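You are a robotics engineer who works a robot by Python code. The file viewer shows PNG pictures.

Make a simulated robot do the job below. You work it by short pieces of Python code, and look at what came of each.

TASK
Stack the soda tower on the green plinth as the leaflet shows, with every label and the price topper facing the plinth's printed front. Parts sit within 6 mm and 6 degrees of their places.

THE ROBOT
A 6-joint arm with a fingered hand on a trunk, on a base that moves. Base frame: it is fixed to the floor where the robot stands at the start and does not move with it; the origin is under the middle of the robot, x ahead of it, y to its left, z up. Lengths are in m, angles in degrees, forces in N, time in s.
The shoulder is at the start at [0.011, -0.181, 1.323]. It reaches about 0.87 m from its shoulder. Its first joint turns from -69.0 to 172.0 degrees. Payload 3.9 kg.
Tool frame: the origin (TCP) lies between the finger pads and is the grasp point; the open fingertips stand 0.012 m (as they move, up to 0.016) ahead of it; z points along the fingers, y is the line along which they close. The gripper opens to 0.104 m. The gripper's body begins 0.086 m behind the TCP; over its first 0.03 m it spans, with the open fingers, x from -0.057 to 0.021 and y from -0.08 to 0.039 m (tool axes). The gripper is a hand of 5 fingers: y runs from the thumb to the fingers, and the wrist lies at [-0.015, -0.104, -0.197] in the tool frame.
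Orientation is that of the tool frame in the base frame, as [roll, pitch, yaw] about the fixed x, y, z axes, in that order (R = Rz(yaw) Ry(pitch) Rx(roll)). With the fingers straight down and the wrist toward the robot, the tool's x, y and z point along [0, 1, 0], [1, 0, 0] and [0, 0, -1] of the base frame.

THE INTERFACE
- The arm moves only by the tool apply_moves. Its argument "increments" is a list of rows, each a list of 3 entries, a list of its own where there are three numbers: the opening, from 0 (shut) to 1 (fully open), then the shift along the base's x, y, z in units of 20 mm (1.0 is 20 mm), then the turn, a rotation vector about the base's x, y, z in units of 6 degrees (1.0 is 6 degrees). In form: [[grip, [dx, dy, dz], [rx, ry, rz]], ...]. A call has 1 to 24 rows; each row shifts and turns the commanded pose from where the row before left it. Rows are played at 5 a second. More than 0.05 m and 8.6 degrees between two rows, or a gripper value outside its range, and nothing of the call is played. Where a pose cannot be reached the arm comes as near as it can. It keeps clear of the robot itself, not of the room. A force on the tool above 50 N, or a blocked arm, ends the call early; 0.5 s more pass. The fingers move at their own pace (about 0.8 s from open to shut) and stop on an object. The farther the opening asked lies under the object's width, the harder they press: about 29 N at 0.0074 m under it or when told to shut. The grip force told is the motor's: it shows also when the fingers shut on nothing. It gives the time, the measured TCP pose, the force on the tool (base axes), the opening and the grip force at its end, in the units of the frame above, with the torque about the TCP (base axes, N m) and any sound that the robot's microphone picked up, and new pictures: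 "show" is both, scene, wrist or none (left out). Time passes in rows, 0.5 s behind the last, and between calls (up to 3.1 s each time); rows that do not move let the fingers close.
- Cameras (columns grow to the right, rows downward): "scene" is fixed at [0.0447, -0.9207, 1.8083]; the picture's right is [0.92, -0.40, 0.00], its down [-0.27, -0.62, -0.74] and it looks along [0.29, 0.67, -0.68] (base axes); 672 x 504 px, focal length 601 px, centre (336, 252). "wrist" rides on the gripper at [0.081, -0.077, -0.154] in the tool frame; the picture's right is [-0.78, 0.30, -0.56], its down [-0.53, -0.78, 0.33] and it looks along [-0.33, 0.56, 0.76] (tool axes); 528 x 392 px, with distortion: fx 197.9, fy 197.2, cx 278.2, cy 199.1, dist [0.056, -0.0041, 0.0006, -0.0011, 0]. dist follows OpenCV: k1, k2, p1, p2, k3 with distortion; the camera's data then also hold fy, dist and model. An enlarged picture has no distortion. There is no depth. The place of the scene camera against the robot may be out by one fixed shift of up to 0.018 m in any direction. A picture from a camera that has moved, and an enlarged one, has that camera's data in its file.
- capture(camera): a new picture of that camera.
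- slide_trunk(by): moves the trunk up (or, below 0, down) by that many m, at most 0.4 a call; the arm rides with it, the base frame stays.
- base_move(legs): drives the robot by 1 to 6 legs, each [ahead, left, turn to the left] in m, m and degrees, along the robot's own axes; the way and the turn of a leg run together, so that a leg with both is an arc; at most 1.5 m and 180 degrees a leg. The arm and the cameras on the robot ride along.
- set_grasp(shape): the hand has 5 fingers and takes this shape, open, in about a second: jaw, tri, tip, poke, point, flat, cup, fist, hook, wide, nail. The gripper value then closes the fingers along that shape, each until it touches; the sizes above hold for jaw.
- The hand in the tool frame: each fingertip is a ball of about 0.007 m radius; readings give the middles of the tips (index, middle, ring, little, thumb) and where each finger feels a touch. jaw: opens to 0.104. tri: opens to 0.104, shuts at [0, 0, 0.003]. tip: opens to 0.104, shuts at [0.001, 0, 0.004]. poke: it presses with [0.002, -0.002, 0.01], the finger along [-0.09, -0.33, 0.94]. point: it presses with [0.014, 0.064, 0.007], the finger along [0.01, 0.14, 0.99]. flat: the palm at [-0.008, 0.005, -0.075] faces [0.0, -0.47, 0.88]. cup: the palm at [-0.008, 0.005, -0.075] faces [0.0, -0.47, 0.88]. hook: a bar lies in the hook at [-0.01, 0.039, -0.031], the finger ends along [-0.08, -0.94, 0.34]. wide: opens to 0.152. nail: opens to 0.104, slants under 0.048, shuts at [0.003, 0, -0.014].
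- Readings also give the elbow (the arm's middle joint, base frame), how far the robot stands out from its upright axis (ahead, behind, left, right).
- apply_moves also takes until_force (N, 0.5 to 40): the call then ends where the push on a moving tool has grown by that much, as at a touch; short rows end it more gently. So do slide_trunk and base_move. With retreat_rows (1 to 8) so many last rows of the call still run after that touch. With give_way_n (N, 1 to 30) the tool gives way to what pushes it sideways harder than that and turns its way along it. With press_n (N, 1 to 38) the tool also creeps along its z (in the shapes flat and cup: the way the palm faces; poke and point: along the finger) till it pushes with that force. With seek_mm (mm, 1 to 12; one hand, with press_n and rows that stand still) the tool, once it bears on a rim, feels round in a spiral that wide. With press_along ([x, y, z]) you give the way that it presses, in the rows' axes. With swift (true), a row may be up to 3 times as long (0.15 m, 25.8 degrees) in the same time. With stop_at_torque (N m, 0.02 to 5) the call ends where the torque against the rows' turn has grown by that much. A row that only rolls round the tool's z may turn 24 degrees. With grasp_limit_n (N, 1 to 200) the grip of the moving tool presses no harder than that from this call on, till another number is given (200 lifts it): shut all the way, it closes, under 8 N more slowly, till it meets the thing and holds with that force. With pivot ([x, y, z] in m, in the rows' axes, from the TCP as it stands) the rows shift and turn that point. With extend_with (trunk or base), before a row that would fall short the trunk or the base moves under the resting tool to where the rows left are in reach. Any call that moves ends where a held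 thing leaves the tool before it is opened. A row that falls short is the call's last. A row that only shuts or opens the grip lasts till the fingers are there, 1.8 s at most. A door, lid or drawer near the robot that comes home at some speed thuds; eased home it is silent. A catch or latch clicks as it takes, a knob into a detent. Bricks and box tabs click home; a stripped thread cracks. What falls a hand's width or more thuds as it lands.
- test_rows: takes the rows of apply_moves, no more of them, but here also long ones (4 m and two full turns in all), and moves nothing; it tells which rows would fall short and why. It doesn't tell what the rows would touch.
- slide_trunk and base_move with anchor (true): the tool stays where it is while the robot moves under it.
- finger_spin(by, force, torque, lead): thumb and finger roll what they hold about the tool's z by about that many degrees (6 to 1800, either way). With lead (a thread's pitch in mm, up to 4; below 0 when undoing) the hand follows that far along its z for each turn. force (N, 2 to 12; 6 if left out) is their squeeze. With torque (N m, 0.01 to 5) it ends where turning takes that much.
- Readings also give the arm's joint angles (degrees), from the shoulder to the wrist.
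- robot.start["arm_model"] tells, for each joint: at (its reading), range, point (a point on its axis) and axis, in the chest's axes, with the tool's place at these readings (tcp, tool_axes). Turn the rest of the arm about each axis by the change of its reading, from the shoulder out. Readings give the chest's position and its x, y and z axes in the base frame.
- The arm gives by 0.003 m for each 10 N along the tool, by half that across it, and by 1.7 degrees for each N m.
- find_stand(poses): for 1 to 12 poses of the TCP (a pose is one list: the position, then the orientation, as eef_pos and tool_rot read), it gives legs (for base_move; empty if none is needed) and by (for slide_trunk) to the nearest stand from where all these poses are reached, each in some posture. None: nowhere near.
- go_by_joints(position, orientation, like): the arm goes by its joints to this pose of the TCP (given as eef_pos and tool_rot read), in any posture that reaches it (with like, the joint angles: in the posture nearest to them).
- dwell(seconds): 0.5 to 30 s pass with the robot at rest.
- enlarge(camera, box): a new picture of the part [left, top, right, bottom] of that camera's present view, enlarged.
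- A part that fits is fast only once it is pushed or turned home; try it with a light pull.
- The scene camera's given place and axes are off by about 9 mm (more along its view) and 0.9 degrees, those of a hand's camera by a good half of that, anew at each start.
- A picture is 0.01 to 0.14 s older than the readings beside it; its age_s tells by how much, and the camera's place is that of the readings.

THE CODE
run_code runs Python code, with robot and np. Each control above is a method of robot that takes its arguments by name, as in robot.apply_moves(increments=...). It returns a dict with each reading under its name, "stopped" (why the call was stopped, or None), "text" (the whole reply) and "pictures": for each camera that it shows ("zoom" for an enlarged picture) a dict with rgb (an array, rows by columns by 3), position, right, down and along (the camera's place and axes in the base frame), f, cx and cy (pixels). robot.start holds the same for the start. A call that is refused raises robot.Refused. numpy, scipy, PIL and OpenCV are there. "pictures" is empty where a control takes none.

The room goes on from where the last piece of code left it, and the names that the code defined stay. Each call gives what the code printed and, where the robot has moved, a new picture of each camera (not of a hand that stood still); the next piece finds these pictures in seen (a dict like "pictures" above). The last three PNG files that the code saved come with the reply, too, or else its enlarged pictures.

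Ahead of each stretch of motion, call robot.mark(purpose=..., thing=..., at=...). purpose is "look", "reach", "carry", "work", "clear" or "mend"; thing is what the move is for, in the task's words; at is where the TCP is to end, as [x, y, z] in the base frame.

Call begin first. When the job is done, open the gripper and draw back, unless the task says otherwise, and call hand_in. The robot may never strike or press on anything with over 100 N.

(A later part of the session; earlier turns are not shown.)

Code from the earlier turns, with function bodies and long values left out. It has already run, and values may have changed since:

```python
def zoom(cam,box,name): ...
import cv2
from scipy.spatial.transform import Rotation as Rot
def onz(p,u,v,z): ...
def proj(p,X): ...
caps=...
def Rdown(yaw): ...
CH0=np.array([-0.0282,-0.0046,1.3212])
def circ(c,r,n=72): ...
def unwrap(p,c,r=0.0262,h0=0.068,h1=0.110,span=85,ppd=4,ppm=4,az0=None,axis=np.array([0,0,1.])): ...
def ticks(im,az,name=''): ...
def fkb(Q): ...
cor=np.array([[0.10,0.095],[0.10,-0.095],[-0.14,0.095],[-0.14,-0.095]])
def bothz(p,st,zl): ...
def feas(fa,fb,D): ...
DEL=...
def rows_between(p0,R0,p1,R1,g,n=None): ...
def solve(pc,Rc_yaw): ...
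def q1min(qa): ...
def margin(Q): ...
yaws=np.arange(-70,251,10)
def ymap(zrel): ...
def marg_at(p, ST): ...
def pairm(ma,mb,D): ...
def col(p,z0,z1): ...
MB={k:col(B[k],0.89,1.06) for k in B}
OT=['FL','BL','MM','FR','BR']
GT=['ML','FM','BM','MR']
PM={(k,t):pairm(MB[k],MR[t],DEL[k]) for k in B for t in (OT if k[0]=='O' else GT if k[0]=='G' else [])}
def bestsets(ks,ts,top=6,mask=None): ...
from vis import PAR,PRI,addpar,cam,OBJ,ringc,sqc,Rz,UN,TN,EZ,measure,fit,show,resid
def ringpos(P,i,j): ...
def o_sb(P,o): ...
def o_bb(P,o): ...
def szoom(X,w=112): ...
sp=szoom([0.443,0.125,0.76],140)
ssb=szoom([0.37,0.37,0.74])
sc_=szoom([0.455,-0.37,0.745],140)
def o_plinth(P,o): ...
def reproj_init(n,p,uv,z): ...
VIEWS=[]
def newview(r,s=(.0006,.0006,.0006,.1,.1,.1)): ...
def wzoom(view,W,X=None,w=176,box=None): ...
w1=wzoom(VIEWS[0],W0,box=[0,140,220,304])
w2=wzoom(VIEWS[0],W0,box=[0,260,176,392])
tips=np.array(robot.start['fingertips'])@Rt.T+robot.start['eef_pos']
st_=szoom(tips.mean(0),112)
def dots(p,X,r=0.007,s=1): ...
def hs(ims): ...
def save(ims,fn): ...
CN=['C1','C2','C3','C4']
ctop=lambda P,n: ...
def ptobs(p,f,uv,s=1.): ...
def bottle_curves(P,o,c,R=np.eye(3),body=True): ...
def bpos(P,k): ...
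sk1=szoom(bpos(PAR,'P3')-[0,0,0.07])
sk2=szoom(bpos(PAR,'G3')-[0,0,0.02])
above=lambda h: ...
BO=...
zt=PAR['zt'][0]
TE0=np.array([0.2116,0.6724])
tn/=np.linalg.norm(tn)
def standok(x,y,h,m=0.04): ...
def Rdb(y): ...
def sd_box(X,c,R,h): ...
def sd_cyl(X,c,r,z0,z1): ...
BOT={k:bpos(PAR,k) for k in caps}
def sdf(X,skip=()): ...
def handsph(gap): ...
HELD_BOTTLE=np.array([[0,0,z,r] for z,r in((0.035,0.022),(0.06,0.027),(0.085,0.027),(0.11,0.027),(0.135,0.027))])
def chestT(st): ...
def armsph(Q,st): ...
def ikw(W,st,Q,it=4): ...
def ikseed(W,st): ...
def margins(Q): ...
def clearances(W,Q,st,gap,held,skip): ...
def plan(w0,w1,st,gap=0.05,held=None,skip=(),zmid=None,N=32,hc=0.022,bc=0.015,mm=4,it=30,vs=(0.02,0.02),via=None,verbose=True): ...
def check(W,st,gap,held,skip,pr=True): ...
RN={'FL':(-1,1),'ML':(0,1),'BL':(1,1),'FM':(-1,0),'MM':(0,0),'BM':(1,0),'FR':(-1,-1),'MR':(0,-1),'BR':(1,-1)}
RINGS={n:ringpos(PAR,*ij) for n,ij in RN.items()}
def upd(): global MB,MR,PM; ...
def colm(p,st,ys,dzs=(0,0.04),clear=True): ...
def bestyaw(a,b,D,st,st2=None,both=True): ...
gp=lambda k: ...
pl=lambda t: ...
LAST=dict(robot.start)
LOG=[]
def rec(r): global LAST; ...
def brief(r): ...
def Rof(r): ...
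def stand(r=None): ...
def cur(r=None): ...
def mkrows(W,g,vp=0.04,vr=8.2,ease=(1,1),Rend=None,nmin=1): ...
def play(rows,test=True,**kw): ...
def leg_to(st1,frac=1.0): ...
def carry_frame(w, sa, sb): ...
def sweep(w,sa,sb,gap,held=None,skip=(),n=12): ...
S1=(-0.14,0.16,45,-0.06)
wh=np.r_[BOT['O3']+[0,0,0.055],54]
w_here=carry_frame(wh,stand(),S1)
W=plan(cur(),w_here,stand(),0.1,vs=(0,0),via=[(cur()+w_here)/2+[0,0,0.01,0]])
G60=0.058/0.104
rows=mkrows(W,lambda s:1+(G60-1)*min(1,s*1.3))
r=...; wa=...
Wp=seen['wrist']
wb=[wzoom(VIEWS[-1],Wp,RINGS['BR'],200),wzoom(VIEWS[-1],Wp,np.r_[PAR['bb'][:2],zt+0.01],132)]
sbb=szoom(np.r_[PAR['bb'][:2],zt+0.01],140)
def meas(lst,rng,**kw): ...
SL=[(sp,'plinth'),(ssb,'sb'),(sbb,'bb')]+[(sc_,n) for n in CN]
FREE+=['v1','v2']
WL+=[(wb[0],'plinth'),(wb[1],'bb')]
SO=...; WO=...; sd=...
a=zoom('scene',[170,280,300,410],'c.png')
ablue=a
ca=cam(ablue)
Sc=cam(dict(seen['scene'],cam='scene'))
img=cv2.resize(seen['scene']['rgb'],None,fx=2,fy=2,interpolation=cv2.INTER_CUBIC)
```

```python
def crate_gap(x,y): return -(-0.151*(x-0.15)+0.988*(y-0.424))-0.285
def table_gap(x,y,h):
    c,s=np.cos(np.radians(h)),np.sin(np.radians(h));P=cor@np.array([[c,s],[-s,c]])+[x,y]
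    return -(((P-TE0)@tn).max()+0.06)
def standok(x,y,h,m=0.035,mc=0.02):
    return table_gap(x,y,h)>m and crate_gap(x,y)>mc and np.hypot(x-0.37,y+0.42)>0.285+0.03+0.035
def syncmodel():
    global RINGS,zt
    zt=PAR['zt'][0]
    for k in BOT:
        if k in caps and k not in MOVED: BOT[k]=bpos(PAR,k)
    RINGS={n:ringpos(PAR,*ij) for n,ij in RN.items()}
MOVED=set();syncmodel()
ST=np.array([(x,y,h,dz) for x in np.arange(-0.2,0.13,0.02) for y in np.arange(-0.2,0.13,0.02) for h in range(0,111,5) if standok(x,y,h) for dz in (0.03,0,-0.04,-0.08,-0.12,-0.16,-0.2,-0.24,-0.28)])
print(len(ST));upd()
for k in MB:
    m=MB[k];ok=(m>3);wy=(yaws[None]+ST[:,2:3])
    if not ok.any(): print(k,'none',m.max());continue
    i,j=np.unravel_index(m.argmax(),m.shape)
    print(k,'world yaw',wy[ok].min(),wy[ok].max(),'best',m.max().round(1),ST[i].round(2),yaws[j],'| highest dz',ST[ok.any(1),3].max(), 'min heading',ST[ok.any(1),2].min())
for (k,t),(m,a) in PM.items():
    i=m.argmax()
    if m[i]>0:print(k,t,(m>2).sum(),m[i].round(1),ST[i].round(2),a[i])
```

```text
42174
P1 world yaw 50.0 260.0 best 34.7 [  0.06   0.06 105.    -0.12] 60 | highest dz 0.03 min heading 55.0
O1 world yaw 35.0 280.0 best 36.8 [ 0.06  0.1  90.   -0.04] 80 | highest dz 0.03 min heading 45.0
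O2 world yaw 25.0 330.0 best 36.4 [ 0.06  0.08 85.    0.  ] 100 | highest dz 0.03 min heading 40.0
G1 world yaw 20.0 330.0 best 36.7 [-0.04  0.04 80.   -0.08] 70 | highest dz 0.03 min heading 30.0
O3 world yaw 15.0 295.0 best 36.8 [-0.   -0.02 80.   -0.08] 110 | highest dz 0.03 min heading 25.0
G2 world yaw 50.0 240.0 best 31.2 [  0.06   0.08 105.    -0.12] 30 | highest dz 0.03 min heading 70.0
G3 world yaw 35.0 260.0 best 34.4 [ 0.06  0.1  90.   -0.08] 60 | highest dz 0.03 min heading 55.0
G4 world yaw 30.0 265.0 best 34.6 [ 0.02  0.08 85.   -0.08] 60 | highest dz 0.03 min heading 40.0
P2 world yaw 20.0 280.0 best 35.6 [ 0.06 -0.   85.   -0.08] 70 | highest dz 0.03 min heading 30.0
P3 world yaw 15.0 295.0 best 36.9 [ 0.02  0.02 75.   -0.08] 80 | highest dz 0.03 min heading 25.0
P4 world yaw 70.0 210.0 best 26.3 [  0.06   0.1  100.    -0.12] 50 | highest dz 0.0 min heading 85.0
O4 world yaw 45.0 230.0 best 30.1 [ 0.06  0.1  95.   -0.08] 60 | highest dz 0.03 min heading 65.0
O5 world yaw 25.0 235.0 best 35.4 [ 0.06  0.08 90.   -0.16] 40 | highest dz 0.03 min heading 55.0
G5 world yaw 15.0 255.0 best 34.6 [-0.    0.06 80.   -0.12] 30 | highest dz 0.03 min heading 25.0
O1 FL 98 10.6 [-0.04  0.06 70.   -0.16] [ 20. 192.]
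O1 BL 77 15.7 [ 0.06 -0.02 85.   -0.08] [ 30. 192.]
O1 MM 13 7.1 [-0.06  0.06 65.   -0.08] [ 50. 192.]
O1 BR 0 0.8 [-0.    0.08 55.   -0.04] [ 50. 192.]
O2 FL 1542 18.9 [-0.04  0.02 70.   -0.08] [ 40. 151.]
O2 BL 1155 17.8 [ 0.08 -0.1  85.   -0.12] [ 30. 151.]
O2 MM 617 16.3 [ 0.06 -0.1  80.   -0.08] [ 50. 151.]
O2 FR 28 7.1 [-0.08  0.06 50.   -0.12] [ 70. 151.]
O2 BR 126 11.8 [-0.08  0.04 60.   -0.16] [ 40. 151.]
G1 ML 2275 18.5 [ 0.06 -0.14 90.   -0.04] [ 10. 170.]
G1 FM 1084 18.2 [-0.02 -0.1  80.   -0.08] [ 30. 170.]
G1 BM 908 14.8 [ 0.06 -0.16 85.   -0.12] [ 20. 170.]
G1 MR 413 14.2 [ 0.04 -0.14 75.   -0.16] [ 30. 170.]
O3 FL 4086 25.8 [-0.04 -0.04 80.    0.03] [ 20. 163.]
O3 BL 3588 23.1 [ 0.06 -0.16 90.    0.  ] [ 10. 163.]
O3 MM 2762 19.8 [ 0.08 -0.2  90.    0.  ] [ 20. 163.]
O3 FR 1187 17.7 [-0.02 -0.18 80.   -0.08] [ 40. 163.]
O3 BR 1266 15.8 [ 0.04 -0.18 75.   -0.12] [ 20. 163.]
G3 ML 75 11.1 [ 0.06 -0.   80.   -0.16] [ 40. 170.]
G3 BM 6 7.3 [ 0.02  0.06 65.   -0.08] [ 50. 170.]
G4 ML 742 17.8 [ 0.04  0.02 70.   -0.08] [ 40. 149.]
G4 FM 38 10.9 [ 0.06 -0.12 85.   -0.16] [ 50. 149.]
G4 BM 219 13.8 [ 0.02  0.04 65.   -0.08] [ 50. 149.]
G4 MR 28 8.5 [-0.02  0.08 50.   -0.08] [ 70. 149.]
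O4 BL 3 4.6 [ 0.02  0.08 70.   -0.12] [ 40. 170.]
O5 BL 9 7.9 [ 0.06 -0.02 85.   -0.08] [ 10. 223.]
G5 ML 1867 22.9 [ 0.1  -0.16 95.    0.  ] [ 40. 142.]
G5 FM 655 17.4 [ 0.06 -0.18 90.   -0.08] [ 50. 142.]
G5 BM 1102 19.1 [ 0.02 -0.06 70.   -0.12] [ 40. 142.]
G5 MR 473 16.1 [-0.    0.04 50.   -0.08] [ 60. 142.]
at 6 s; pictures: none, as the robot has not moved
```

```python
bestsets(['O3','O2'],['FR','BR','MM'],6)
bestsets(['O3','O2','O1'],OT,6)
bestsets(['O1','O5'],OT,3)
bestsets(['O1','O4'],OT,3)
bestsets(['G1','G4','G5'],GT,4)
bestsets(['G1','G4','G3'],GT,2)
for st in [(-0.08,0.06,52,-0.10),(-0.06,0.06,50,-0.08),(-0.04,0.06,50,-0.08),(-0.06,0.06,55,-0.08),(-0.02,0.04,55,-0.08),(-0.06,0.06,60,-0.08)]:
    print(st,round(crate_gap(*st[:2]),3),round(table_gap(*st[:3]),3),[(k,t,bestyaw(gp(k),pl(t),DEL[k],st,both=False)[0]) for k,t in (('O3','FR'),('O2','BR'),('O2','MM'),('O1','MM'),('O1','FL'))])
```

```text
['O3', 'O2'] (np.float64(8.6), ('MM', 'BR'), [0.04, -0.08, 70.0, -0.08], [[20.0, 163.0], [60.0, 151.0]])
['O3', 'O2'] (np.float64(8.3), ('BR', 'MM'), [0.04, -0.06, 70.0, -0.04], [[50.0, 163.0], [50.0, 151.0]])
['O3', 'O2'] (np.float64(7.1), ('BR', 'FR'), [-0.08, 0.06, 50.0, -0.12], [[10.0, 163.0], [70.0, 151.0]])
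['O3', 'O2'] (np.float64(7.1), ('MM', 'FR'), [-0.08, 0.06, 50.0, -0.12], [[0.0, 163.0], [70.0, 151.0]])
['O3', 'O2'] (np.float64(-1.6), ('FR', 'MM'), [-0.06, 0.08, 45.0, -0.12], [[50.0, 163.0], [40.0, 151.0]])
['O3', 'O2'] (np.float64(-3.9), ('FR', 'BR'), [-0.06, 0.08, 45.0, -0.2], [[50.0, 163.0], [30.0, 151.0]])
['O3', 'O2', 'O1'] (np.float64(7.1), ('FL', 'BL', 'MM'), [-0.06, 0.06, 65.0, -0.08], [[30.0, 163.0], [10.0, 151.0], [50.0, 192.0]])
['O3', 'O2', 'O1'] (np.float64(7.1), ('BL', 'FL', 'MM'), [-0.06, 0.06, 65.0, -0.08], [[10.0, 163.0], [40.0, 151.0], [50.0, 192.0]])
['O3', 'O2', 'O1'] (np.float64(0.8), ('FL', 'BL', 'BR'), [-0.0, 0.08, 55.0, -0.04], [[30.0, 163.0], [10.0, 151.0], [50.0, 192.0]])
['O3', 'O2', 'O1'] (np.float64(0.8), ('FL', 'MM', 'BR'), [-0.0, 0.08, 55.0, -0.08], [[30.0, 163.0], [60.0, 151.0], [50.0, 192.0]])
['O3', 'O2', 'O1'] (np.float64(0.8), ('BL', 'FL', 'BR'), [-0.0, 0.08, 55.0, -0.04], [[-10.0, 163.0], [10.0, 151.0], [50.0, 192.0]])
['O3', 'O2', 'O1'] (np.float64(0.8), ('BL', 'MM', 'BR'), [-0.0, 0.08, 55.0, -0.08], [[0.0, 163.0], [60.0, 151.0], [50.0, 192.0]])
['O1', 'O5'] (np.float64(1.1), ('FL', 'BL'), [0.08, -0.08, 90.0, -0.08], [[20.0, 192.0], [20.0, 223.0]])
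['O1', 'O5'] (np.float64(-4.5), ('BL', 'FL'), [0.06, -0.04, 85.0, -0.16], [[20.0, 192.0], [0.0, 223.0]])
['O1', 'O5'] (np.float64(-16.3), ('FL', 'BR'), [-0.0, 0.08, 55.0, -0.2], [[20.0, 192.0], [30.0, 223.0]])
['O1', 'O4'] (np.float64(-13.3), ('FL', 'BL'), [0.06, -0.02, 80.0, -0.16], [[10.0, 192.0], [50.0, 170.0]])
['O1', 'O4'] (np.float64(-13.3), ('BL', 'FL'), [0.06, -0.02, 80.0, -0.16], [[10.0, 192.0], [50.0, 170.0]])
['O1', 'O4'] (np.float64(-20.0), ('FL', 'MM'), [-0.2, -0.2, 0.0, 0.03], [[0.0, 0.0], [0.0, 0.0]])
['G1', 'G4', 'G5'] (np.float64(6.7), ('ML', 'FM', 'BM'), [-0.04, 0.04, 60.0, -0.12], [[10.0, 170.0], [60.0, 149.0], [40.0, 142.0]])
['G1', 'G4', 'G5'] (np.float64(6.7), ('BM', 'FM', 'ML'), [-0.04, 0.04, 60.0, -0.12], [[10.0, 170.0], [60.0, 149.0], [30.0, 142.0]])
['G1', 'G4', 'G5'] (np.float64(5.4), ('ML', 'BM', 'FM'), [0.08, -0.12, 85.0, -0.12], [[0.0, 170.0], [60.0, 149.0], [60.0, 142.0]])
['G1', 'G4', 'G5'] (np.float64(5.4), ('FM', 'ML', 'BM'), [0.08, -0.12, 85.0, -0.12], [[30.0, 170.0], [30.0, 149.0], [70.0, 142.0]])
['G1', 'G4', 'G3'] (np.float64(-19.7), ('ML', 'FM', 'MR'), [0.02, 0.08, 45.0, -0.2], [[-20.0, 170.0], [40.0, 149.0], [70.0, 170.0]])
['G1', 'G4', 'G3'] (np.float64(-19.7), ('ML', 'BM', 'MR'), [0.02, 0.08, 45.0, -0.2], [[-20.0, 170.0], [40.0, 149.0], [70.0, 170.0]])
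(-0.08, 0.06, 52, -0.1) 0.04 0.155 [('O3', 'FR', np.float64(14.0)), ('O2', 'BR', np.float64(-0.4)), ('O2', 'MM', np.float64(2.7)), ('O1', 'MM', np.float64(-20.0)), ('O1', 'FL', np.float64(-20.0))]
(-0.06, 0.06, 50, -0.08) 0.043 0.135 [('O3', 'FR', np.float64(8.4)), ('O2', 'BR', np.float64(0.4)), ('O2', 'MM', np.float64(2.2)), ('O1', 'MM', np.float64(-20.0)), ('O1', 'FL', np.float64(-20.0))]
(-0.04, 0.06, 50, -0.08) 0.046 0.115 [('O3', 'FR', np.float64(6.1)), ('O2', 'BR', np.float64(1.9)), ('O2', 'MM', np.float64(1.9)), ('O1', 'MM', np.float64(-20.0)), ('O1', 'FL', np.float64(-20.0))]
(-0.06, 0.06, 55, -0.08) 0.043 0.135 [('O3', 'FR', np.float64(14.1)), ('O2', 'BR', np.float64(7.9)), ('O2', 'MM', np.float64(7.9)), ('O1', 'MM', np.float64(-20.0)), ('O1', 'FL', np.float64(-20.0))]
(-0.02, 0.04, 55, -0.08) 0.069 0.098 [('O3', 'FR', np.float64(10.0)), ('O2', 'BR', np.float64(3.5)), ('O2', 'MM', np.float64(3.7)), ('O1', 'MM', np.float64(-20.0)), ('O1', 'FL', np.float64(-20.0))]
(-0.06, 0.06, 60, -0.08) 0.043 0.137 [('O3', 'FR', np.float64(0.7)), ('O2', 'BR', np.float64(13.0)), ('O2', 'MM', np.float64(13.0)), ('O1', 'MM', np.float64(-20.0)), ('O1', 'FL', np.float64(-20.0))]
at 6 s; pictures: none, as the robot has not moved
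```

```python
S1=(-0.06,0.055,56,-0.08)
print(sweep(cur(),stand(),S1[:3]+(stand()[3],),0.06)[0])
robot.mark(purpose='reach',thing='orange soda bottle',at=gp('O3').tolist())
r=rec(robot.base_move(legs=[leg_to(S1)]));brief(r)
Wp=robot.capture(camera='wrist')['pictures']['wrist'];newview(r)
wc=[wzoom(VIEWS[-1],Wp,BOT['O3']-[0,0,0.02],200),wzoom(VIEWS[-1],Wp,RINGS['MM'],160),wzoom(VIEWS[-1],Wp,BOT['G4']-[0,0,0.02],240)]
save([show(p,['plinth','sb']+list(caps),s=1) for p in wc],'a.png')
```

```text
[0.1666 0.0427 1.    ]
pos [0.5524, 0.3742, 1.0172] rot [-180.0, 0.1, 65.5] F [0.5, 0.5, 0.5] gap 0.0582 0.2 base [-0.0573, 0.0598, 56.2] chest [-0.0729, 0.0359, 1.3217] t 8.0
at 8 s; pictures: scene, wrist, a.png
```

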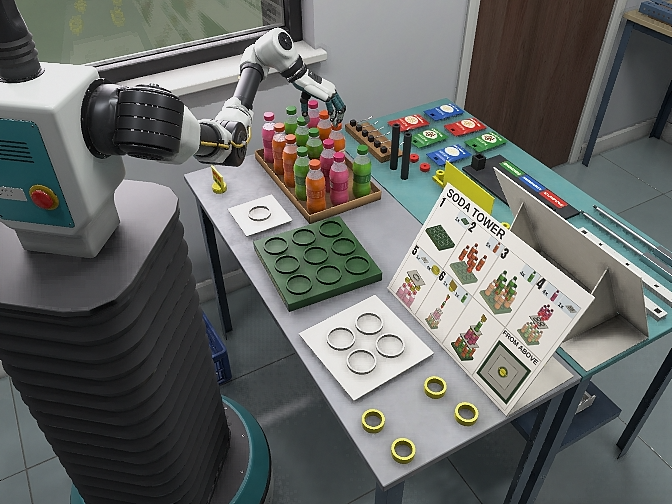

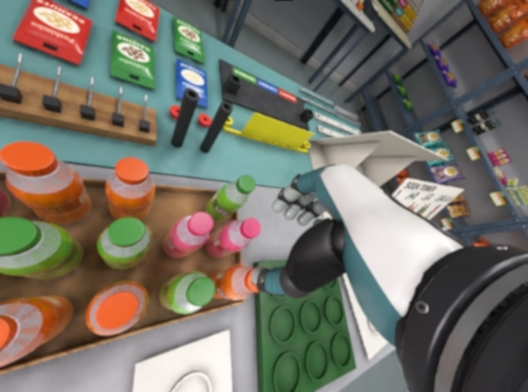

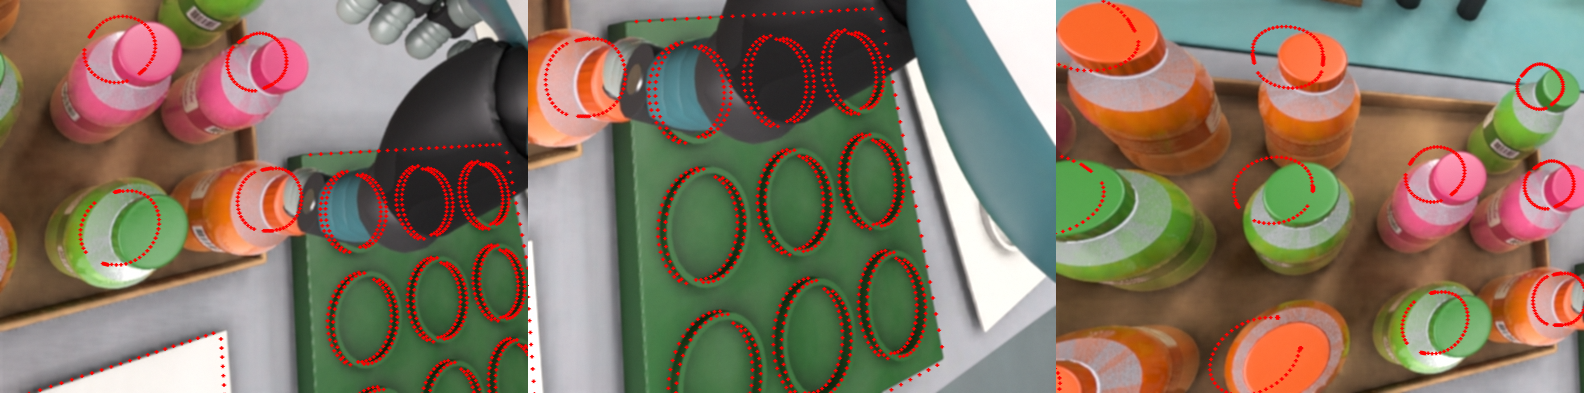

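```python
FREE+=['v3','zcap']
PRI['zcap']=(np.array([0.165]),np.array([0.02]))
cp=lambda k:(lambda P:bpos(P,k))
ex=[ptobs(wc[0],cp('P2'),(152,50),2),ptobs(wc[0],cp('P3'),(284,62),2),ptobs(wc[0],cp('G1'),(153,233),2),ptobs(wc[2],cp('O5'),(1312-1056,57),2),ptobs(wc[2],cp('G4'),(1301-1056,191),2)]
WL+=[(wc[1],'plinth',lambda uv,X:uv[:,1]>150),(wc[0],'sb')]
WO=meas(WL,0.003);sd=fit(SO+WO+BO,FREE,ex,it=4)
WL+=[(wc[0],'P2'),(wc[0],'P3'),(wc[0],'G1'),(wc[2],'O5'),(wc[2],'G4'),(wc[2],'G5'),(wc[2],'O4'),(wc[2],'O2')]
BL=[(sk2,k) for k in caps if k not in('G5','P3','O3')]+[(sk1,k+'b',above(h)) for k,h in(('G5',0.145),('P3',0.15),('O3',0.156))]
for rng in (0.002,0.0015):
    BO=meas(BL,0.0015);WO=meas(WL,rng);sd=fit(SO+WO+BO,FREE,it=3)
for n in ['zt','zcap','cap','plinth','pdim','sb','sbdim','O3','scene','wrist','v0','v1','v2','v3']:print(n,PAR[n],sd[n])
save([show(p,['plinth','sb']+list(caps),WO,s=1) for p in wc],'a.png')
syncmodel()
ims=[]
for k in ['O4','G3','P2','P3','G5','O3','O5','O1']:
    p=wzoom(VIEWS[-1],Wp,BOT[k]-[0,0,0.09],88)
    im,az=unwrap(cam(p),BOT[k],ppd=3,ppm=2,r=0.0263);ims.append(ticks(im,az,k))
save(np.hstack([np.vstack(ims[:4]),np.vstack(ims[4:])]),'b.png')
```

```text
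zt [0.743] [0.0038]
zcap [0.1663] [0.0006]
cap [0.0152 0.0149] [0.     0.0001]
plinth [0.4337 0.1325 1.9896] [0.0008 0.0008 0.1071]
pdim [0.0302 0.1243 0.078 ] [0.0005 0.0004 0.0001]
sb [0.3612 0.3764 6.223 ] [0.001  0.001  0.1898]
sbdim [0.0123 0.0685] [0.0006 0.0002]
O3 [0.5168 0.3379] [0.001 0.001]
scene [-0.0006 -0.0051 -0.0101  0.7487 -0.4844  0.0857] [0.0017 0.0014 0.0041 0.0492 0.0639 0.0526]
wrist [-0.0004  0.0011 -0.0021  0.2778  0.2799  0.5521] [0.0022 0.0016 0.0029 0.1098 0.0767 0.0818]
v0 [ 0.     -0.0001  0.0003  0.0052  0.0187  0.0445] [0.0006 0.0006 0.0005 0.0924 0.0944 0.0657]
v1 [-0.      0.0002 -0.0002  0.018  -0.0441 -0.0289] [0.0006 0.0006 0.0005 0.0924 0.0827 0.0732]
v2 [ 0.0001 -0.0003 -0.0001 -0.0356 -0.0298  0.0023] [0.0005 0.0005 0.0005 0.0846 0.0818 0.0733]
v3 [-0.0001  0.0002  0.     -0.051   0.0131 -0.0305] [0.0006 0.0006 0.0005 0.0731 0.0863 0.0657]
at 8 s; pictures: a.png, b.png
```

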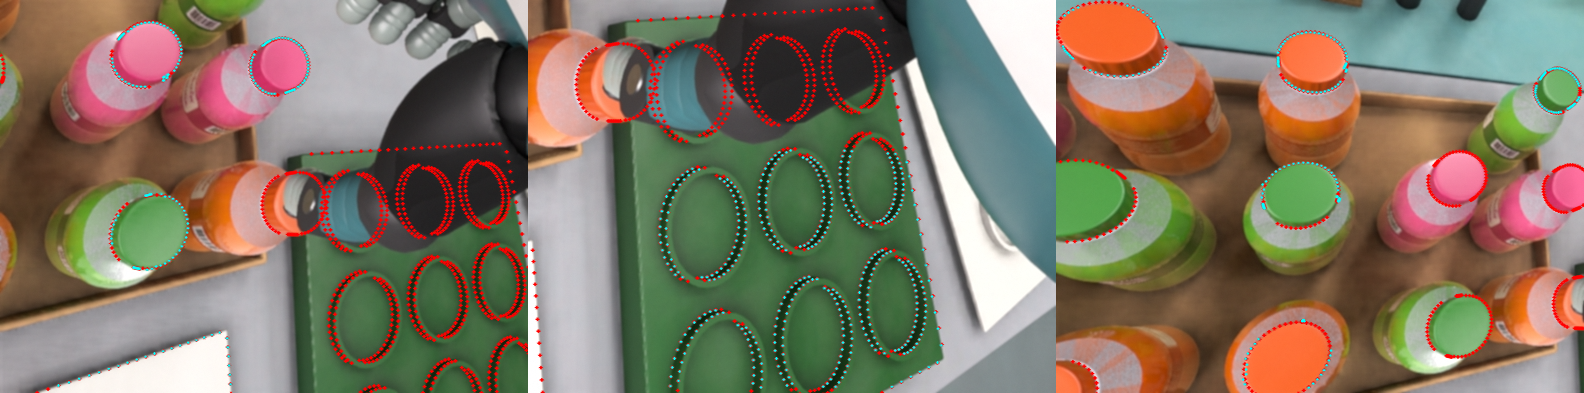

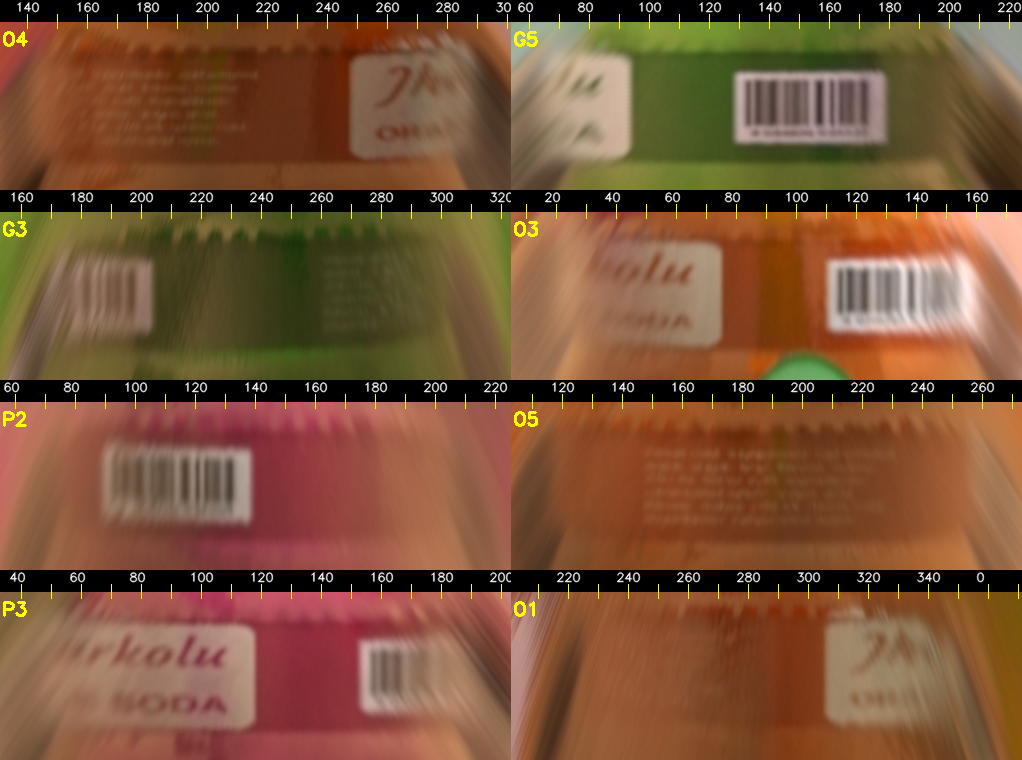

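```python
ims=[]
for k in ['O3','P3','G5','G1','O2','O1','P1','P2','O5','G4']:
    pz=szoom(BOT[k]-[0,0,0.08])
    im,az=unwrap(cam(pz),BOT[k],ppd=3,ppm=2,r=0.0263)
    ims.append(ticks(im,az,k))
save(np.hstack([np.vstack(ims[:5]),np.vstack(ims[5:])]),'a.png')
pz=szoom(BOT['O3']-[0,0,0.08]);show(pz,['O3b'],fn='b.png')
print(PAR['prof'],PAR['band'],{k:v for k,v in BOT.items()})
```

```text
[0.0152 0.0214 0.0257 0.0264 0.0259 0.0261 0.0244 0.0259 0.0269 0.0251 0.0188] [0.0749 0.1032 0.04  ] {'P1': array([0.4866, 0.6323, 0.9093]), 'O1': array([0.4939, 0.5587, 0.9093]), 'O2': array([0.5017, 0.485 , 0.9093]), 'G1': array([0.5092, 0.4116, 0.9093]), 'O3': array([0.5168, 0.3379, 0.9093]), 'G2': array([0.5604, 0.64  , 0.9093]), 'G3': array([0.5678, 0.5663, 0.9093]), 'G4': array([0.5752, 0.4929, 0.9093]), 'P2': array([0.5906, 0.4191, 0.9093]), 'P3': array([0.5904, 0.3454, 0.9093]), 'P4': array([0.6339, 0.6474, 0.9093]), 'O4': array([0.6414, 0.5739, 0.9093]), 'O5': array([0.649 , 0.5003, 0.9093]), 'G5': array([0.664 , 0.3529, 0.9093])}
at 8 s; pictures: a.png, b.png
```

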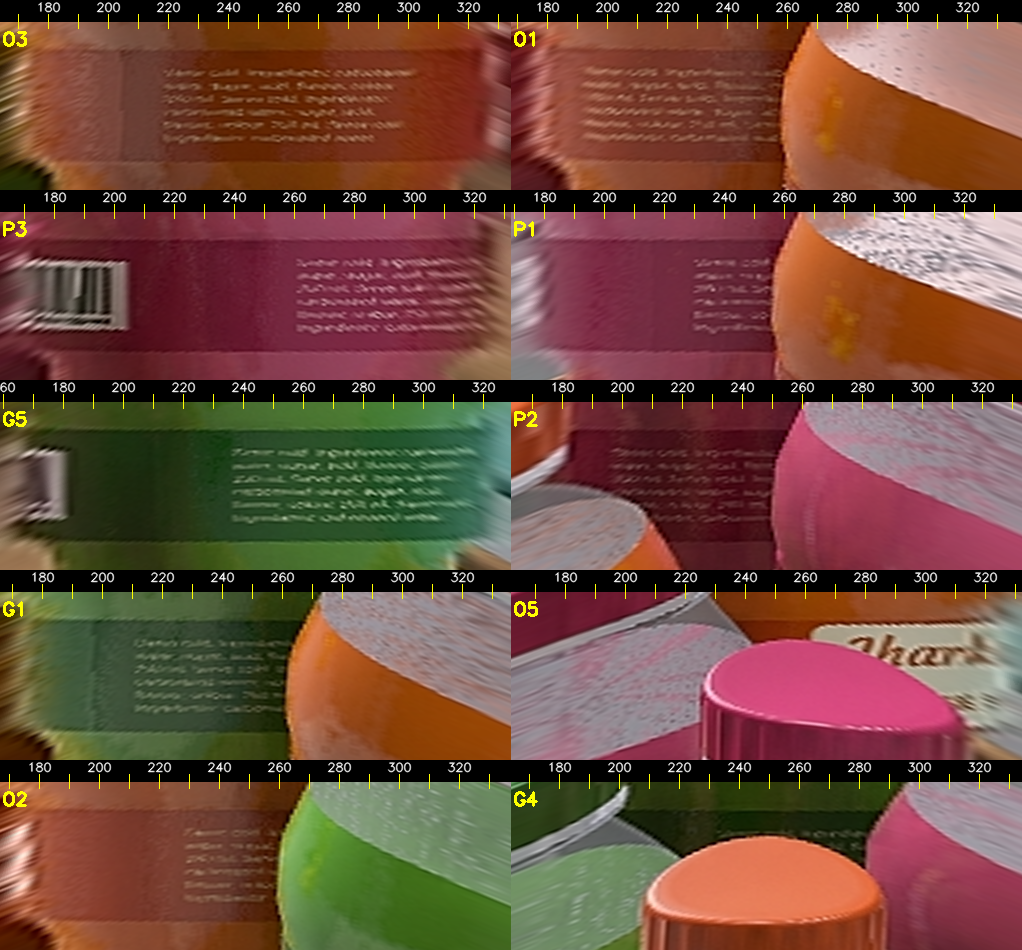

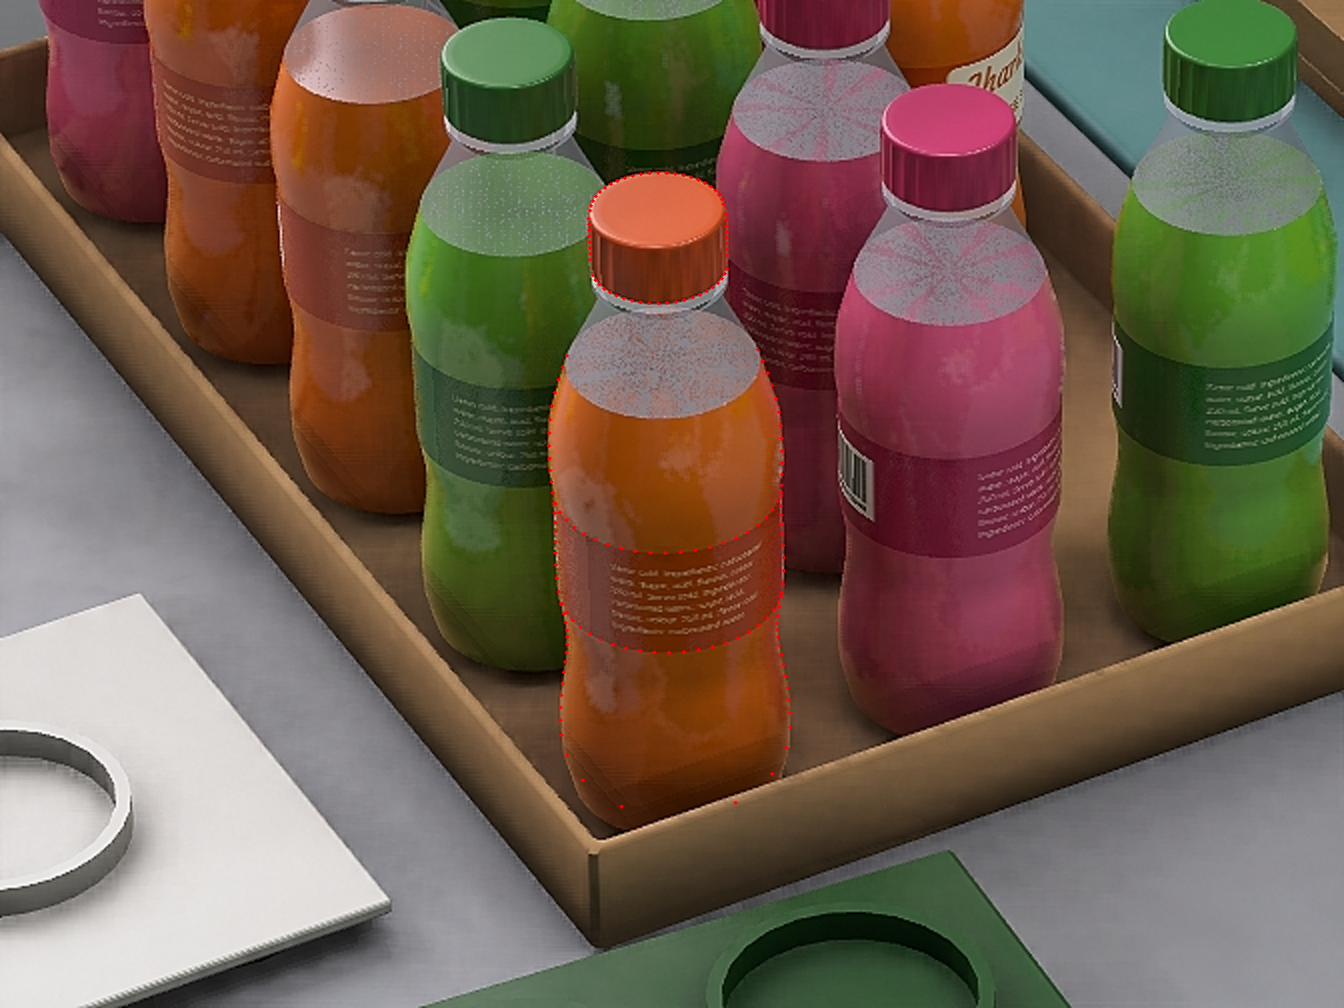

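```python
DEL.update(O3=159.5,P3=117,G5=141.5,G1=167,O2=149.5,O1=185.5,P1=148,P2=181,O5=228,G4=145.5,O4=241,G3=116)
def tipsw(r=None):
    r=r or LAST;return np.array(r['fingertips'])@Rof(r).T+r['eef_pos']
t3=tipsw();s3=szoom(t3.mean(0),56);wt=wzoom(VIEWS[-1],Wp,t3.mean(0),132)
save([dots(s3,t3),dots(st_,tips)],'a.png');save([dots(wt,t3,s=2)],'b.png');print(LAST['fingertips'])
```

```text
[[0.0057, 0.0358, 0.0038], [-0.0114, 0.0365, 0.0035], [-0.0274, 0.0367, 0.0005], [-0.0406, 0.0354, -0.0099], [-0.0011, -0.0377, 0.0024]]
at 8 s; pictures: a.png, b.png
```

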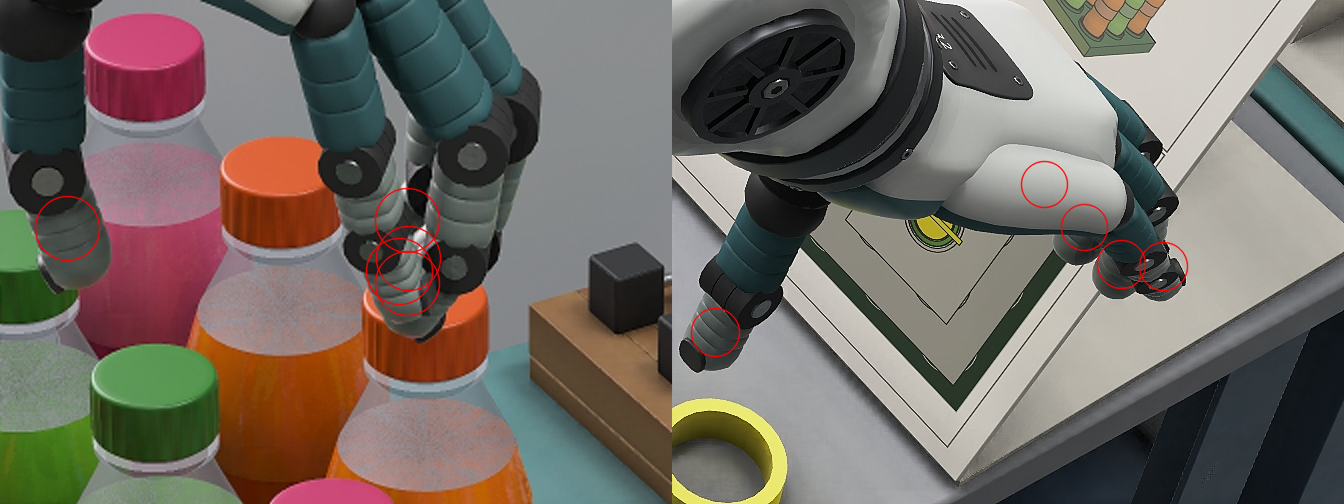

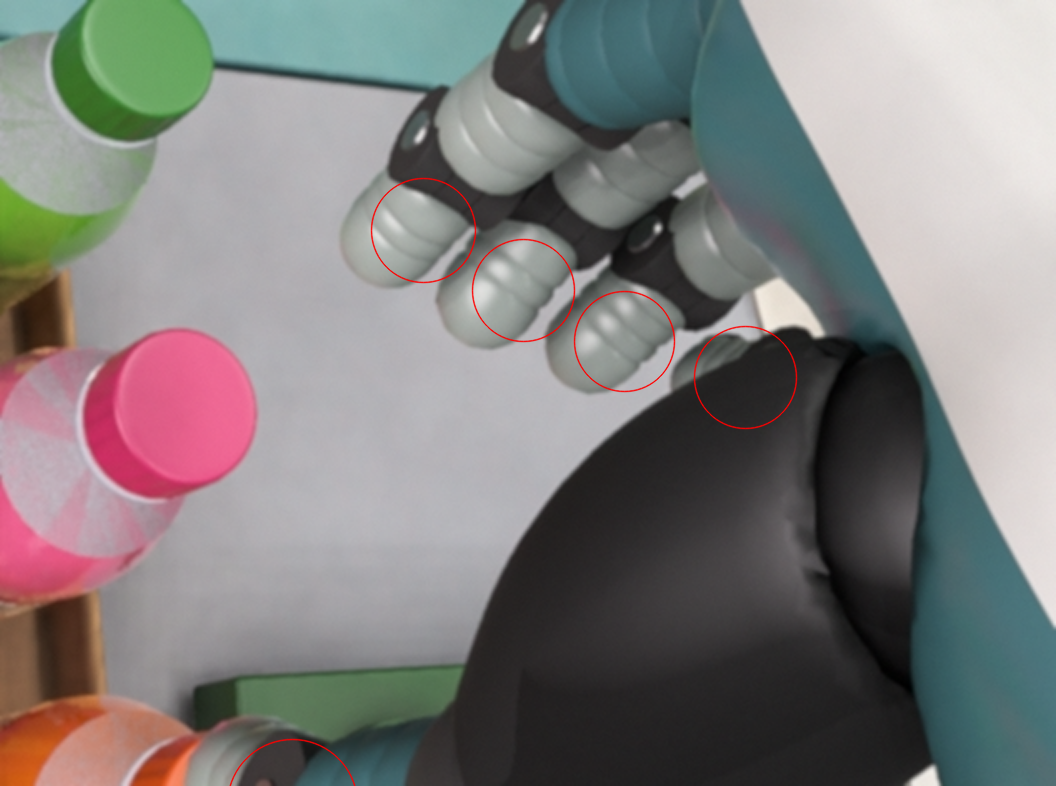

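```python
LB=0.163;GD=0.002
gp=lambda k:BOT[k]-[0,0,GD]
pl=lambda t:RINGS[t]+[0,0,LB-GD]
def tcp_for(c,yaw,off=(-0.002,0,0)): return np.r_[np.array(c)-Rdown(yaw)@np.array(off),yaw]
st=stand()[:3]+(-0.08,)
m,y,d=bestyaw(gp('O3'),pl('FR'),DEL['O3'],st,both=False);print(m,y,d,bestyaw(gp('O2'),pl('BR'),DEL['O2'],st,both=False))
wg=tcp_for(gp('O3'),y)
W=plan(wg+[0,0,0.045,0],tcp_for(pl('FR'),y+d)+[0,0,0.028,0],st,0.03,HELD_BOTTLE,('O3',),zmid=1.0)
w1_=wg+[0,0,0.11,0]
robot.mark(purpose='reach',thing='orange soda bottle',at=wg[:3].tolist())
W=np.array([cur(),w1_]);check(W,stand(),0.058,None,())
r=play(mkrows(W,G60))
r=rec(robot.slide_trunk(by=-0.08));brief(r)
Wp=robot.capture(camera='wrist')['pictures']['wrist'];newview(r)
wd=[wzoom(VIEWS[-1],Wp,BOT['O3']-[0,0,0.02],176),wzoom(VIEWS[-1],Wp,RINGS['BM'],200),wzoom(VIEWS[-1],Wp,BOT['P3']-[0,0,0.02],200)]
save([show(p,['plinth','sb']+list(caps),s=1) for p in wd],'a.png')
```

```text
14.2 134.2 159.5 (np.float64(8.3), np.float64(101.2), 149.5)
{'ik': 0.0, 'margin': 22.186, 'arm': 0.134, 'hand': 0.042, 'held': 0.019, 'trunk': 0.125, 'dq': 8.168, 'len': 0.343, 'ztop': 0.989} at (np.int64(11), np.int64(3))
{'ik': 0.0, 'margin': 15.303, 'arm': 0.209, 'hand': 0.096, 'held': 1.0, 'trunk': 0.109, 'dq': 70.486, 'len': 0.051, 'ztop': 1.017} at (np.int64(1), np.int64(5))
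pos [0.5159, 0.3388, 1.0179] rot [-179.7, 0.0, 134.0] F [0.7, 0.3, 0.6] gap 0.0582 0.0 base [-0.0573, 0.0598, 56.2] chest [-0.0716, 0.0354, 1.3224] t 10.4  
   > joints allow a turn about the tool's z of: [100.0, -100.0]
pos [0.5159, 0.339, 0.9393] rot [-179.9, -0.1, 133.9] F [0.9, -0.2, -0.2] gap 0.0582 0.1 base [-0.0573, 0.0598, 56.2] chest [-0.0667, 0.0425, 1.2412] t 11.9
at 12 s; pictures: scene, wrist, a.png
```

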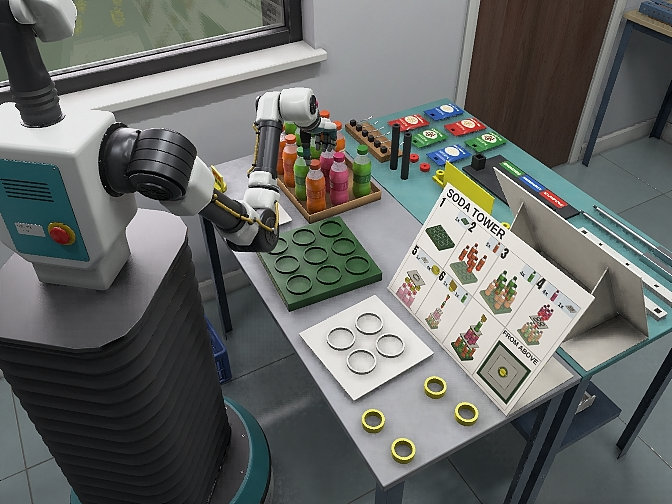

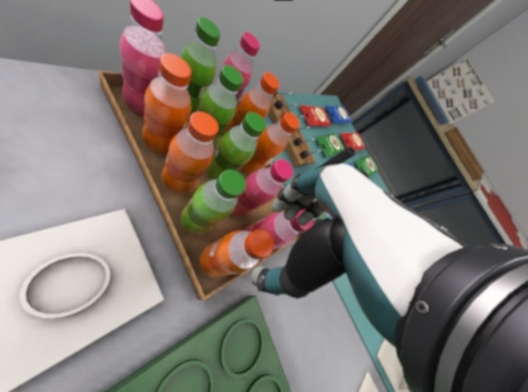

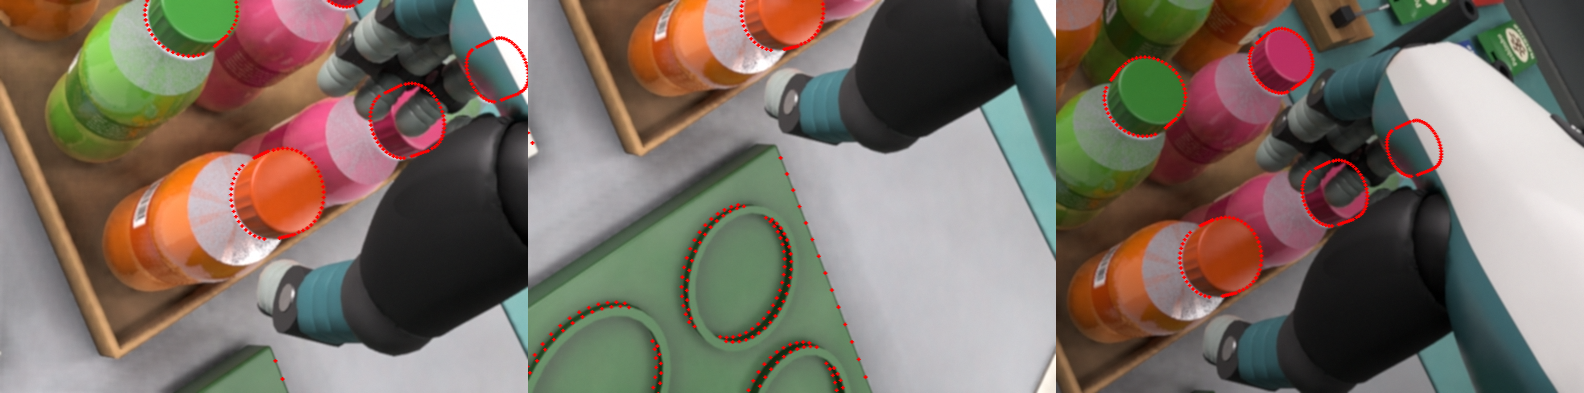

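```python
def chestT(st):
    Rb=Rz(st[2]);return np.array([st[0],st[1],st[3]])+Rb@(CH0+[-0.11*st[3],0,0]),Rb
we=wzoom(VIEWS[-1],Wp,np.r_[PAR['sb'][:2],zt+0.01],200);wf=wzoom(VIEWS[-1],Wp,BOT['G3'],176)
FREE+=['v4']
WL+=[(wd[0],'O3'),(wd[1],'plinth'),(wd[2],'G1'),(wd[2],'P2'),(we,'sb')]+[(wf,k) for k in ['O1','O2','G2','G3','G4','P4','O4','O5']]
for rng in (0.002,0.0015):
    WO=meas(WL,rng);sd=fit(SO+WO+BO,FREE,it=2)
for n in ['zt','zcap','plinth','O3','scene','wrist','v4']:print(n,PAR[n],sd[n])
syncmodel()
ims=[]
for k in ['O3','G1','O2','P2']:
    p=wzoom(VIEWS[-1],Wp,BOT[k]-[0,0,0.09],88)
    im,az=unwrap(cam(p),BOT[k],ppd=3,ppm=2,r=0.0263);ims.append(ticks(im,az,k))
save(np.hstack([np.vstack(ims[:2]),np.vstack(ims[2:])]),'b.png')
wg=tcp_for(gp('O3'),134.0);print(wg)
c0=cur();W=np.array([c0,np.r_[wg[:2],c0[2]-0.012,wg[3]],wg])
rows=mkrows(W,G60,vp=0.012)+[[G60,[0,0,0],[0,0,0]],[0,[0,0,0],[0,0,0]]]
r=play(rows,grasp_limit_n=25)
```

```text
zt [0.7433] [0.0038]
zcap [0.1659] [0.0006]
plinth [0.4341 0.1325 1.9852] [0.0005 0.0005 0.0898]
O3 [0.5172 0.338 ] [0.0006 0.0006]
scene [-0.0003 -0.0048 -0.0108  0.7666 -0.4737  0.0828] [0.0015 0.0012 0.004  0.0402 0.0561 0.0459]
wrist [-0.0009  0.0013 -0.0026  0.3663  0.3579  0.5839] [0.0021 0.0014 0.0029 0.0792 0.0637 0.0685]
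v4 [-0.0003  0.      0.0002  0.0627 -0.0478  0.024 ] [0.0005 0.0005 0.0004 0.0697 0.0684 0.0561]
[  0.5159   0.3395   0.9072 134.    ]
pos [0.5162, 0.3395, 0.9065] rot [179.7, 0.0, 134.4] F [-0.6, -0.3, 0.9] gap 0.0197 24.7 base [-0.0573, 0.0598, 56.2] chest [-0.0669, 0.0423, 1.2414] t 15.2  
   > mean force: [-0.19, -0.06, 0.19]
   > touch: [[0.0044, 0.014, 0.004], [-0.0092, 0.0139, 0.0043], -, [-0.0469, 0.0426, -0.0085], [-0.0013, -0.0158, 0.0029]]
   > joints allow a turn about the tool's z of: [100.0, -110.0]
at 15 s; pictures: scene, wrist, b.png
```

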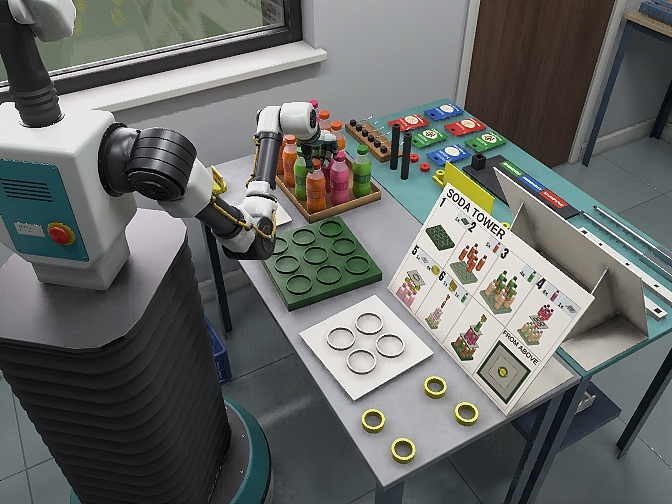

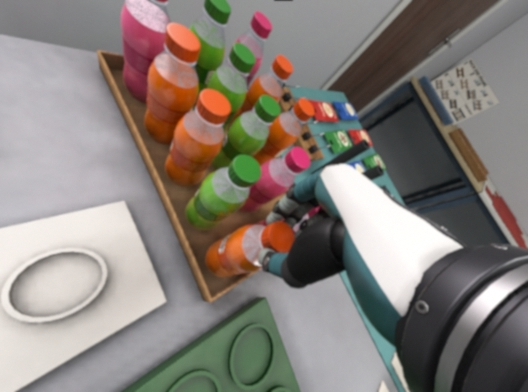

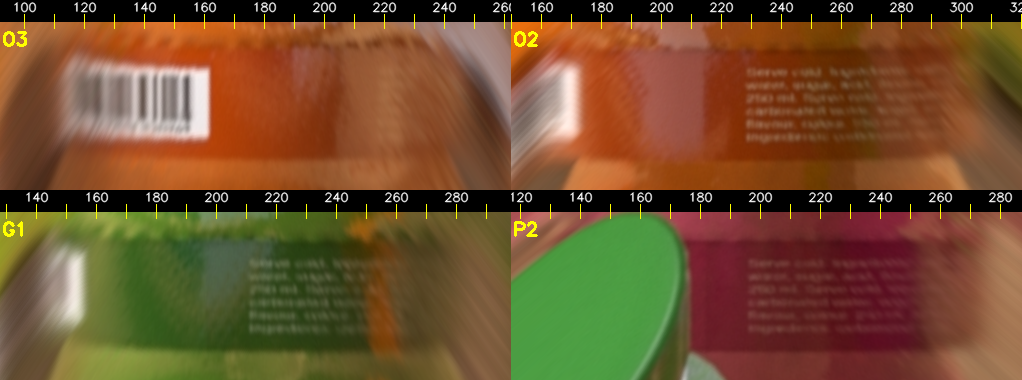

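```python
print(LAST['fingertips'],LAST['wrist_torque'],[k for k in LAST])
Wp=seen['wrist'];newview(LAST)
pz=szoom(BOT['O3']+[0.03,0,-0.06]);show(pz,['O3b','P3b','G5b'],fn='a.png')
p=wzoom(VIEWS[-1],Wp,BOT['O3']-[0,0,0.02],132);show(p,['O3b','P3'],fn='b.png')
```

```text
[[0.0058, 0.0179, 0.0045], [-0.0108, 0.0169, 0.0034], [-0.027, 0.0111, 0.0004], [-0.0422, 0.0393, -0.0116], [0.0004, -0.0194, 0.0035]] [-0.01, -0.04, 0.02] ['stopped', 'text', 'clock', 'eef_pos', 'tool_rot', 'force', 'mean force', 'wrist_torque', 'finger_gap', 'grip_force', 'shape', 'fingertips', 'touch', 'joint angles', 'elbow', "joints allow a turn about the tool's z of", 'trunk travel left (down, up)', 'robot x, y, heading', 'stands out', 'chest position', 'chest axes', 'pictures']
at 15 s; pictures: a.png, b.png
```

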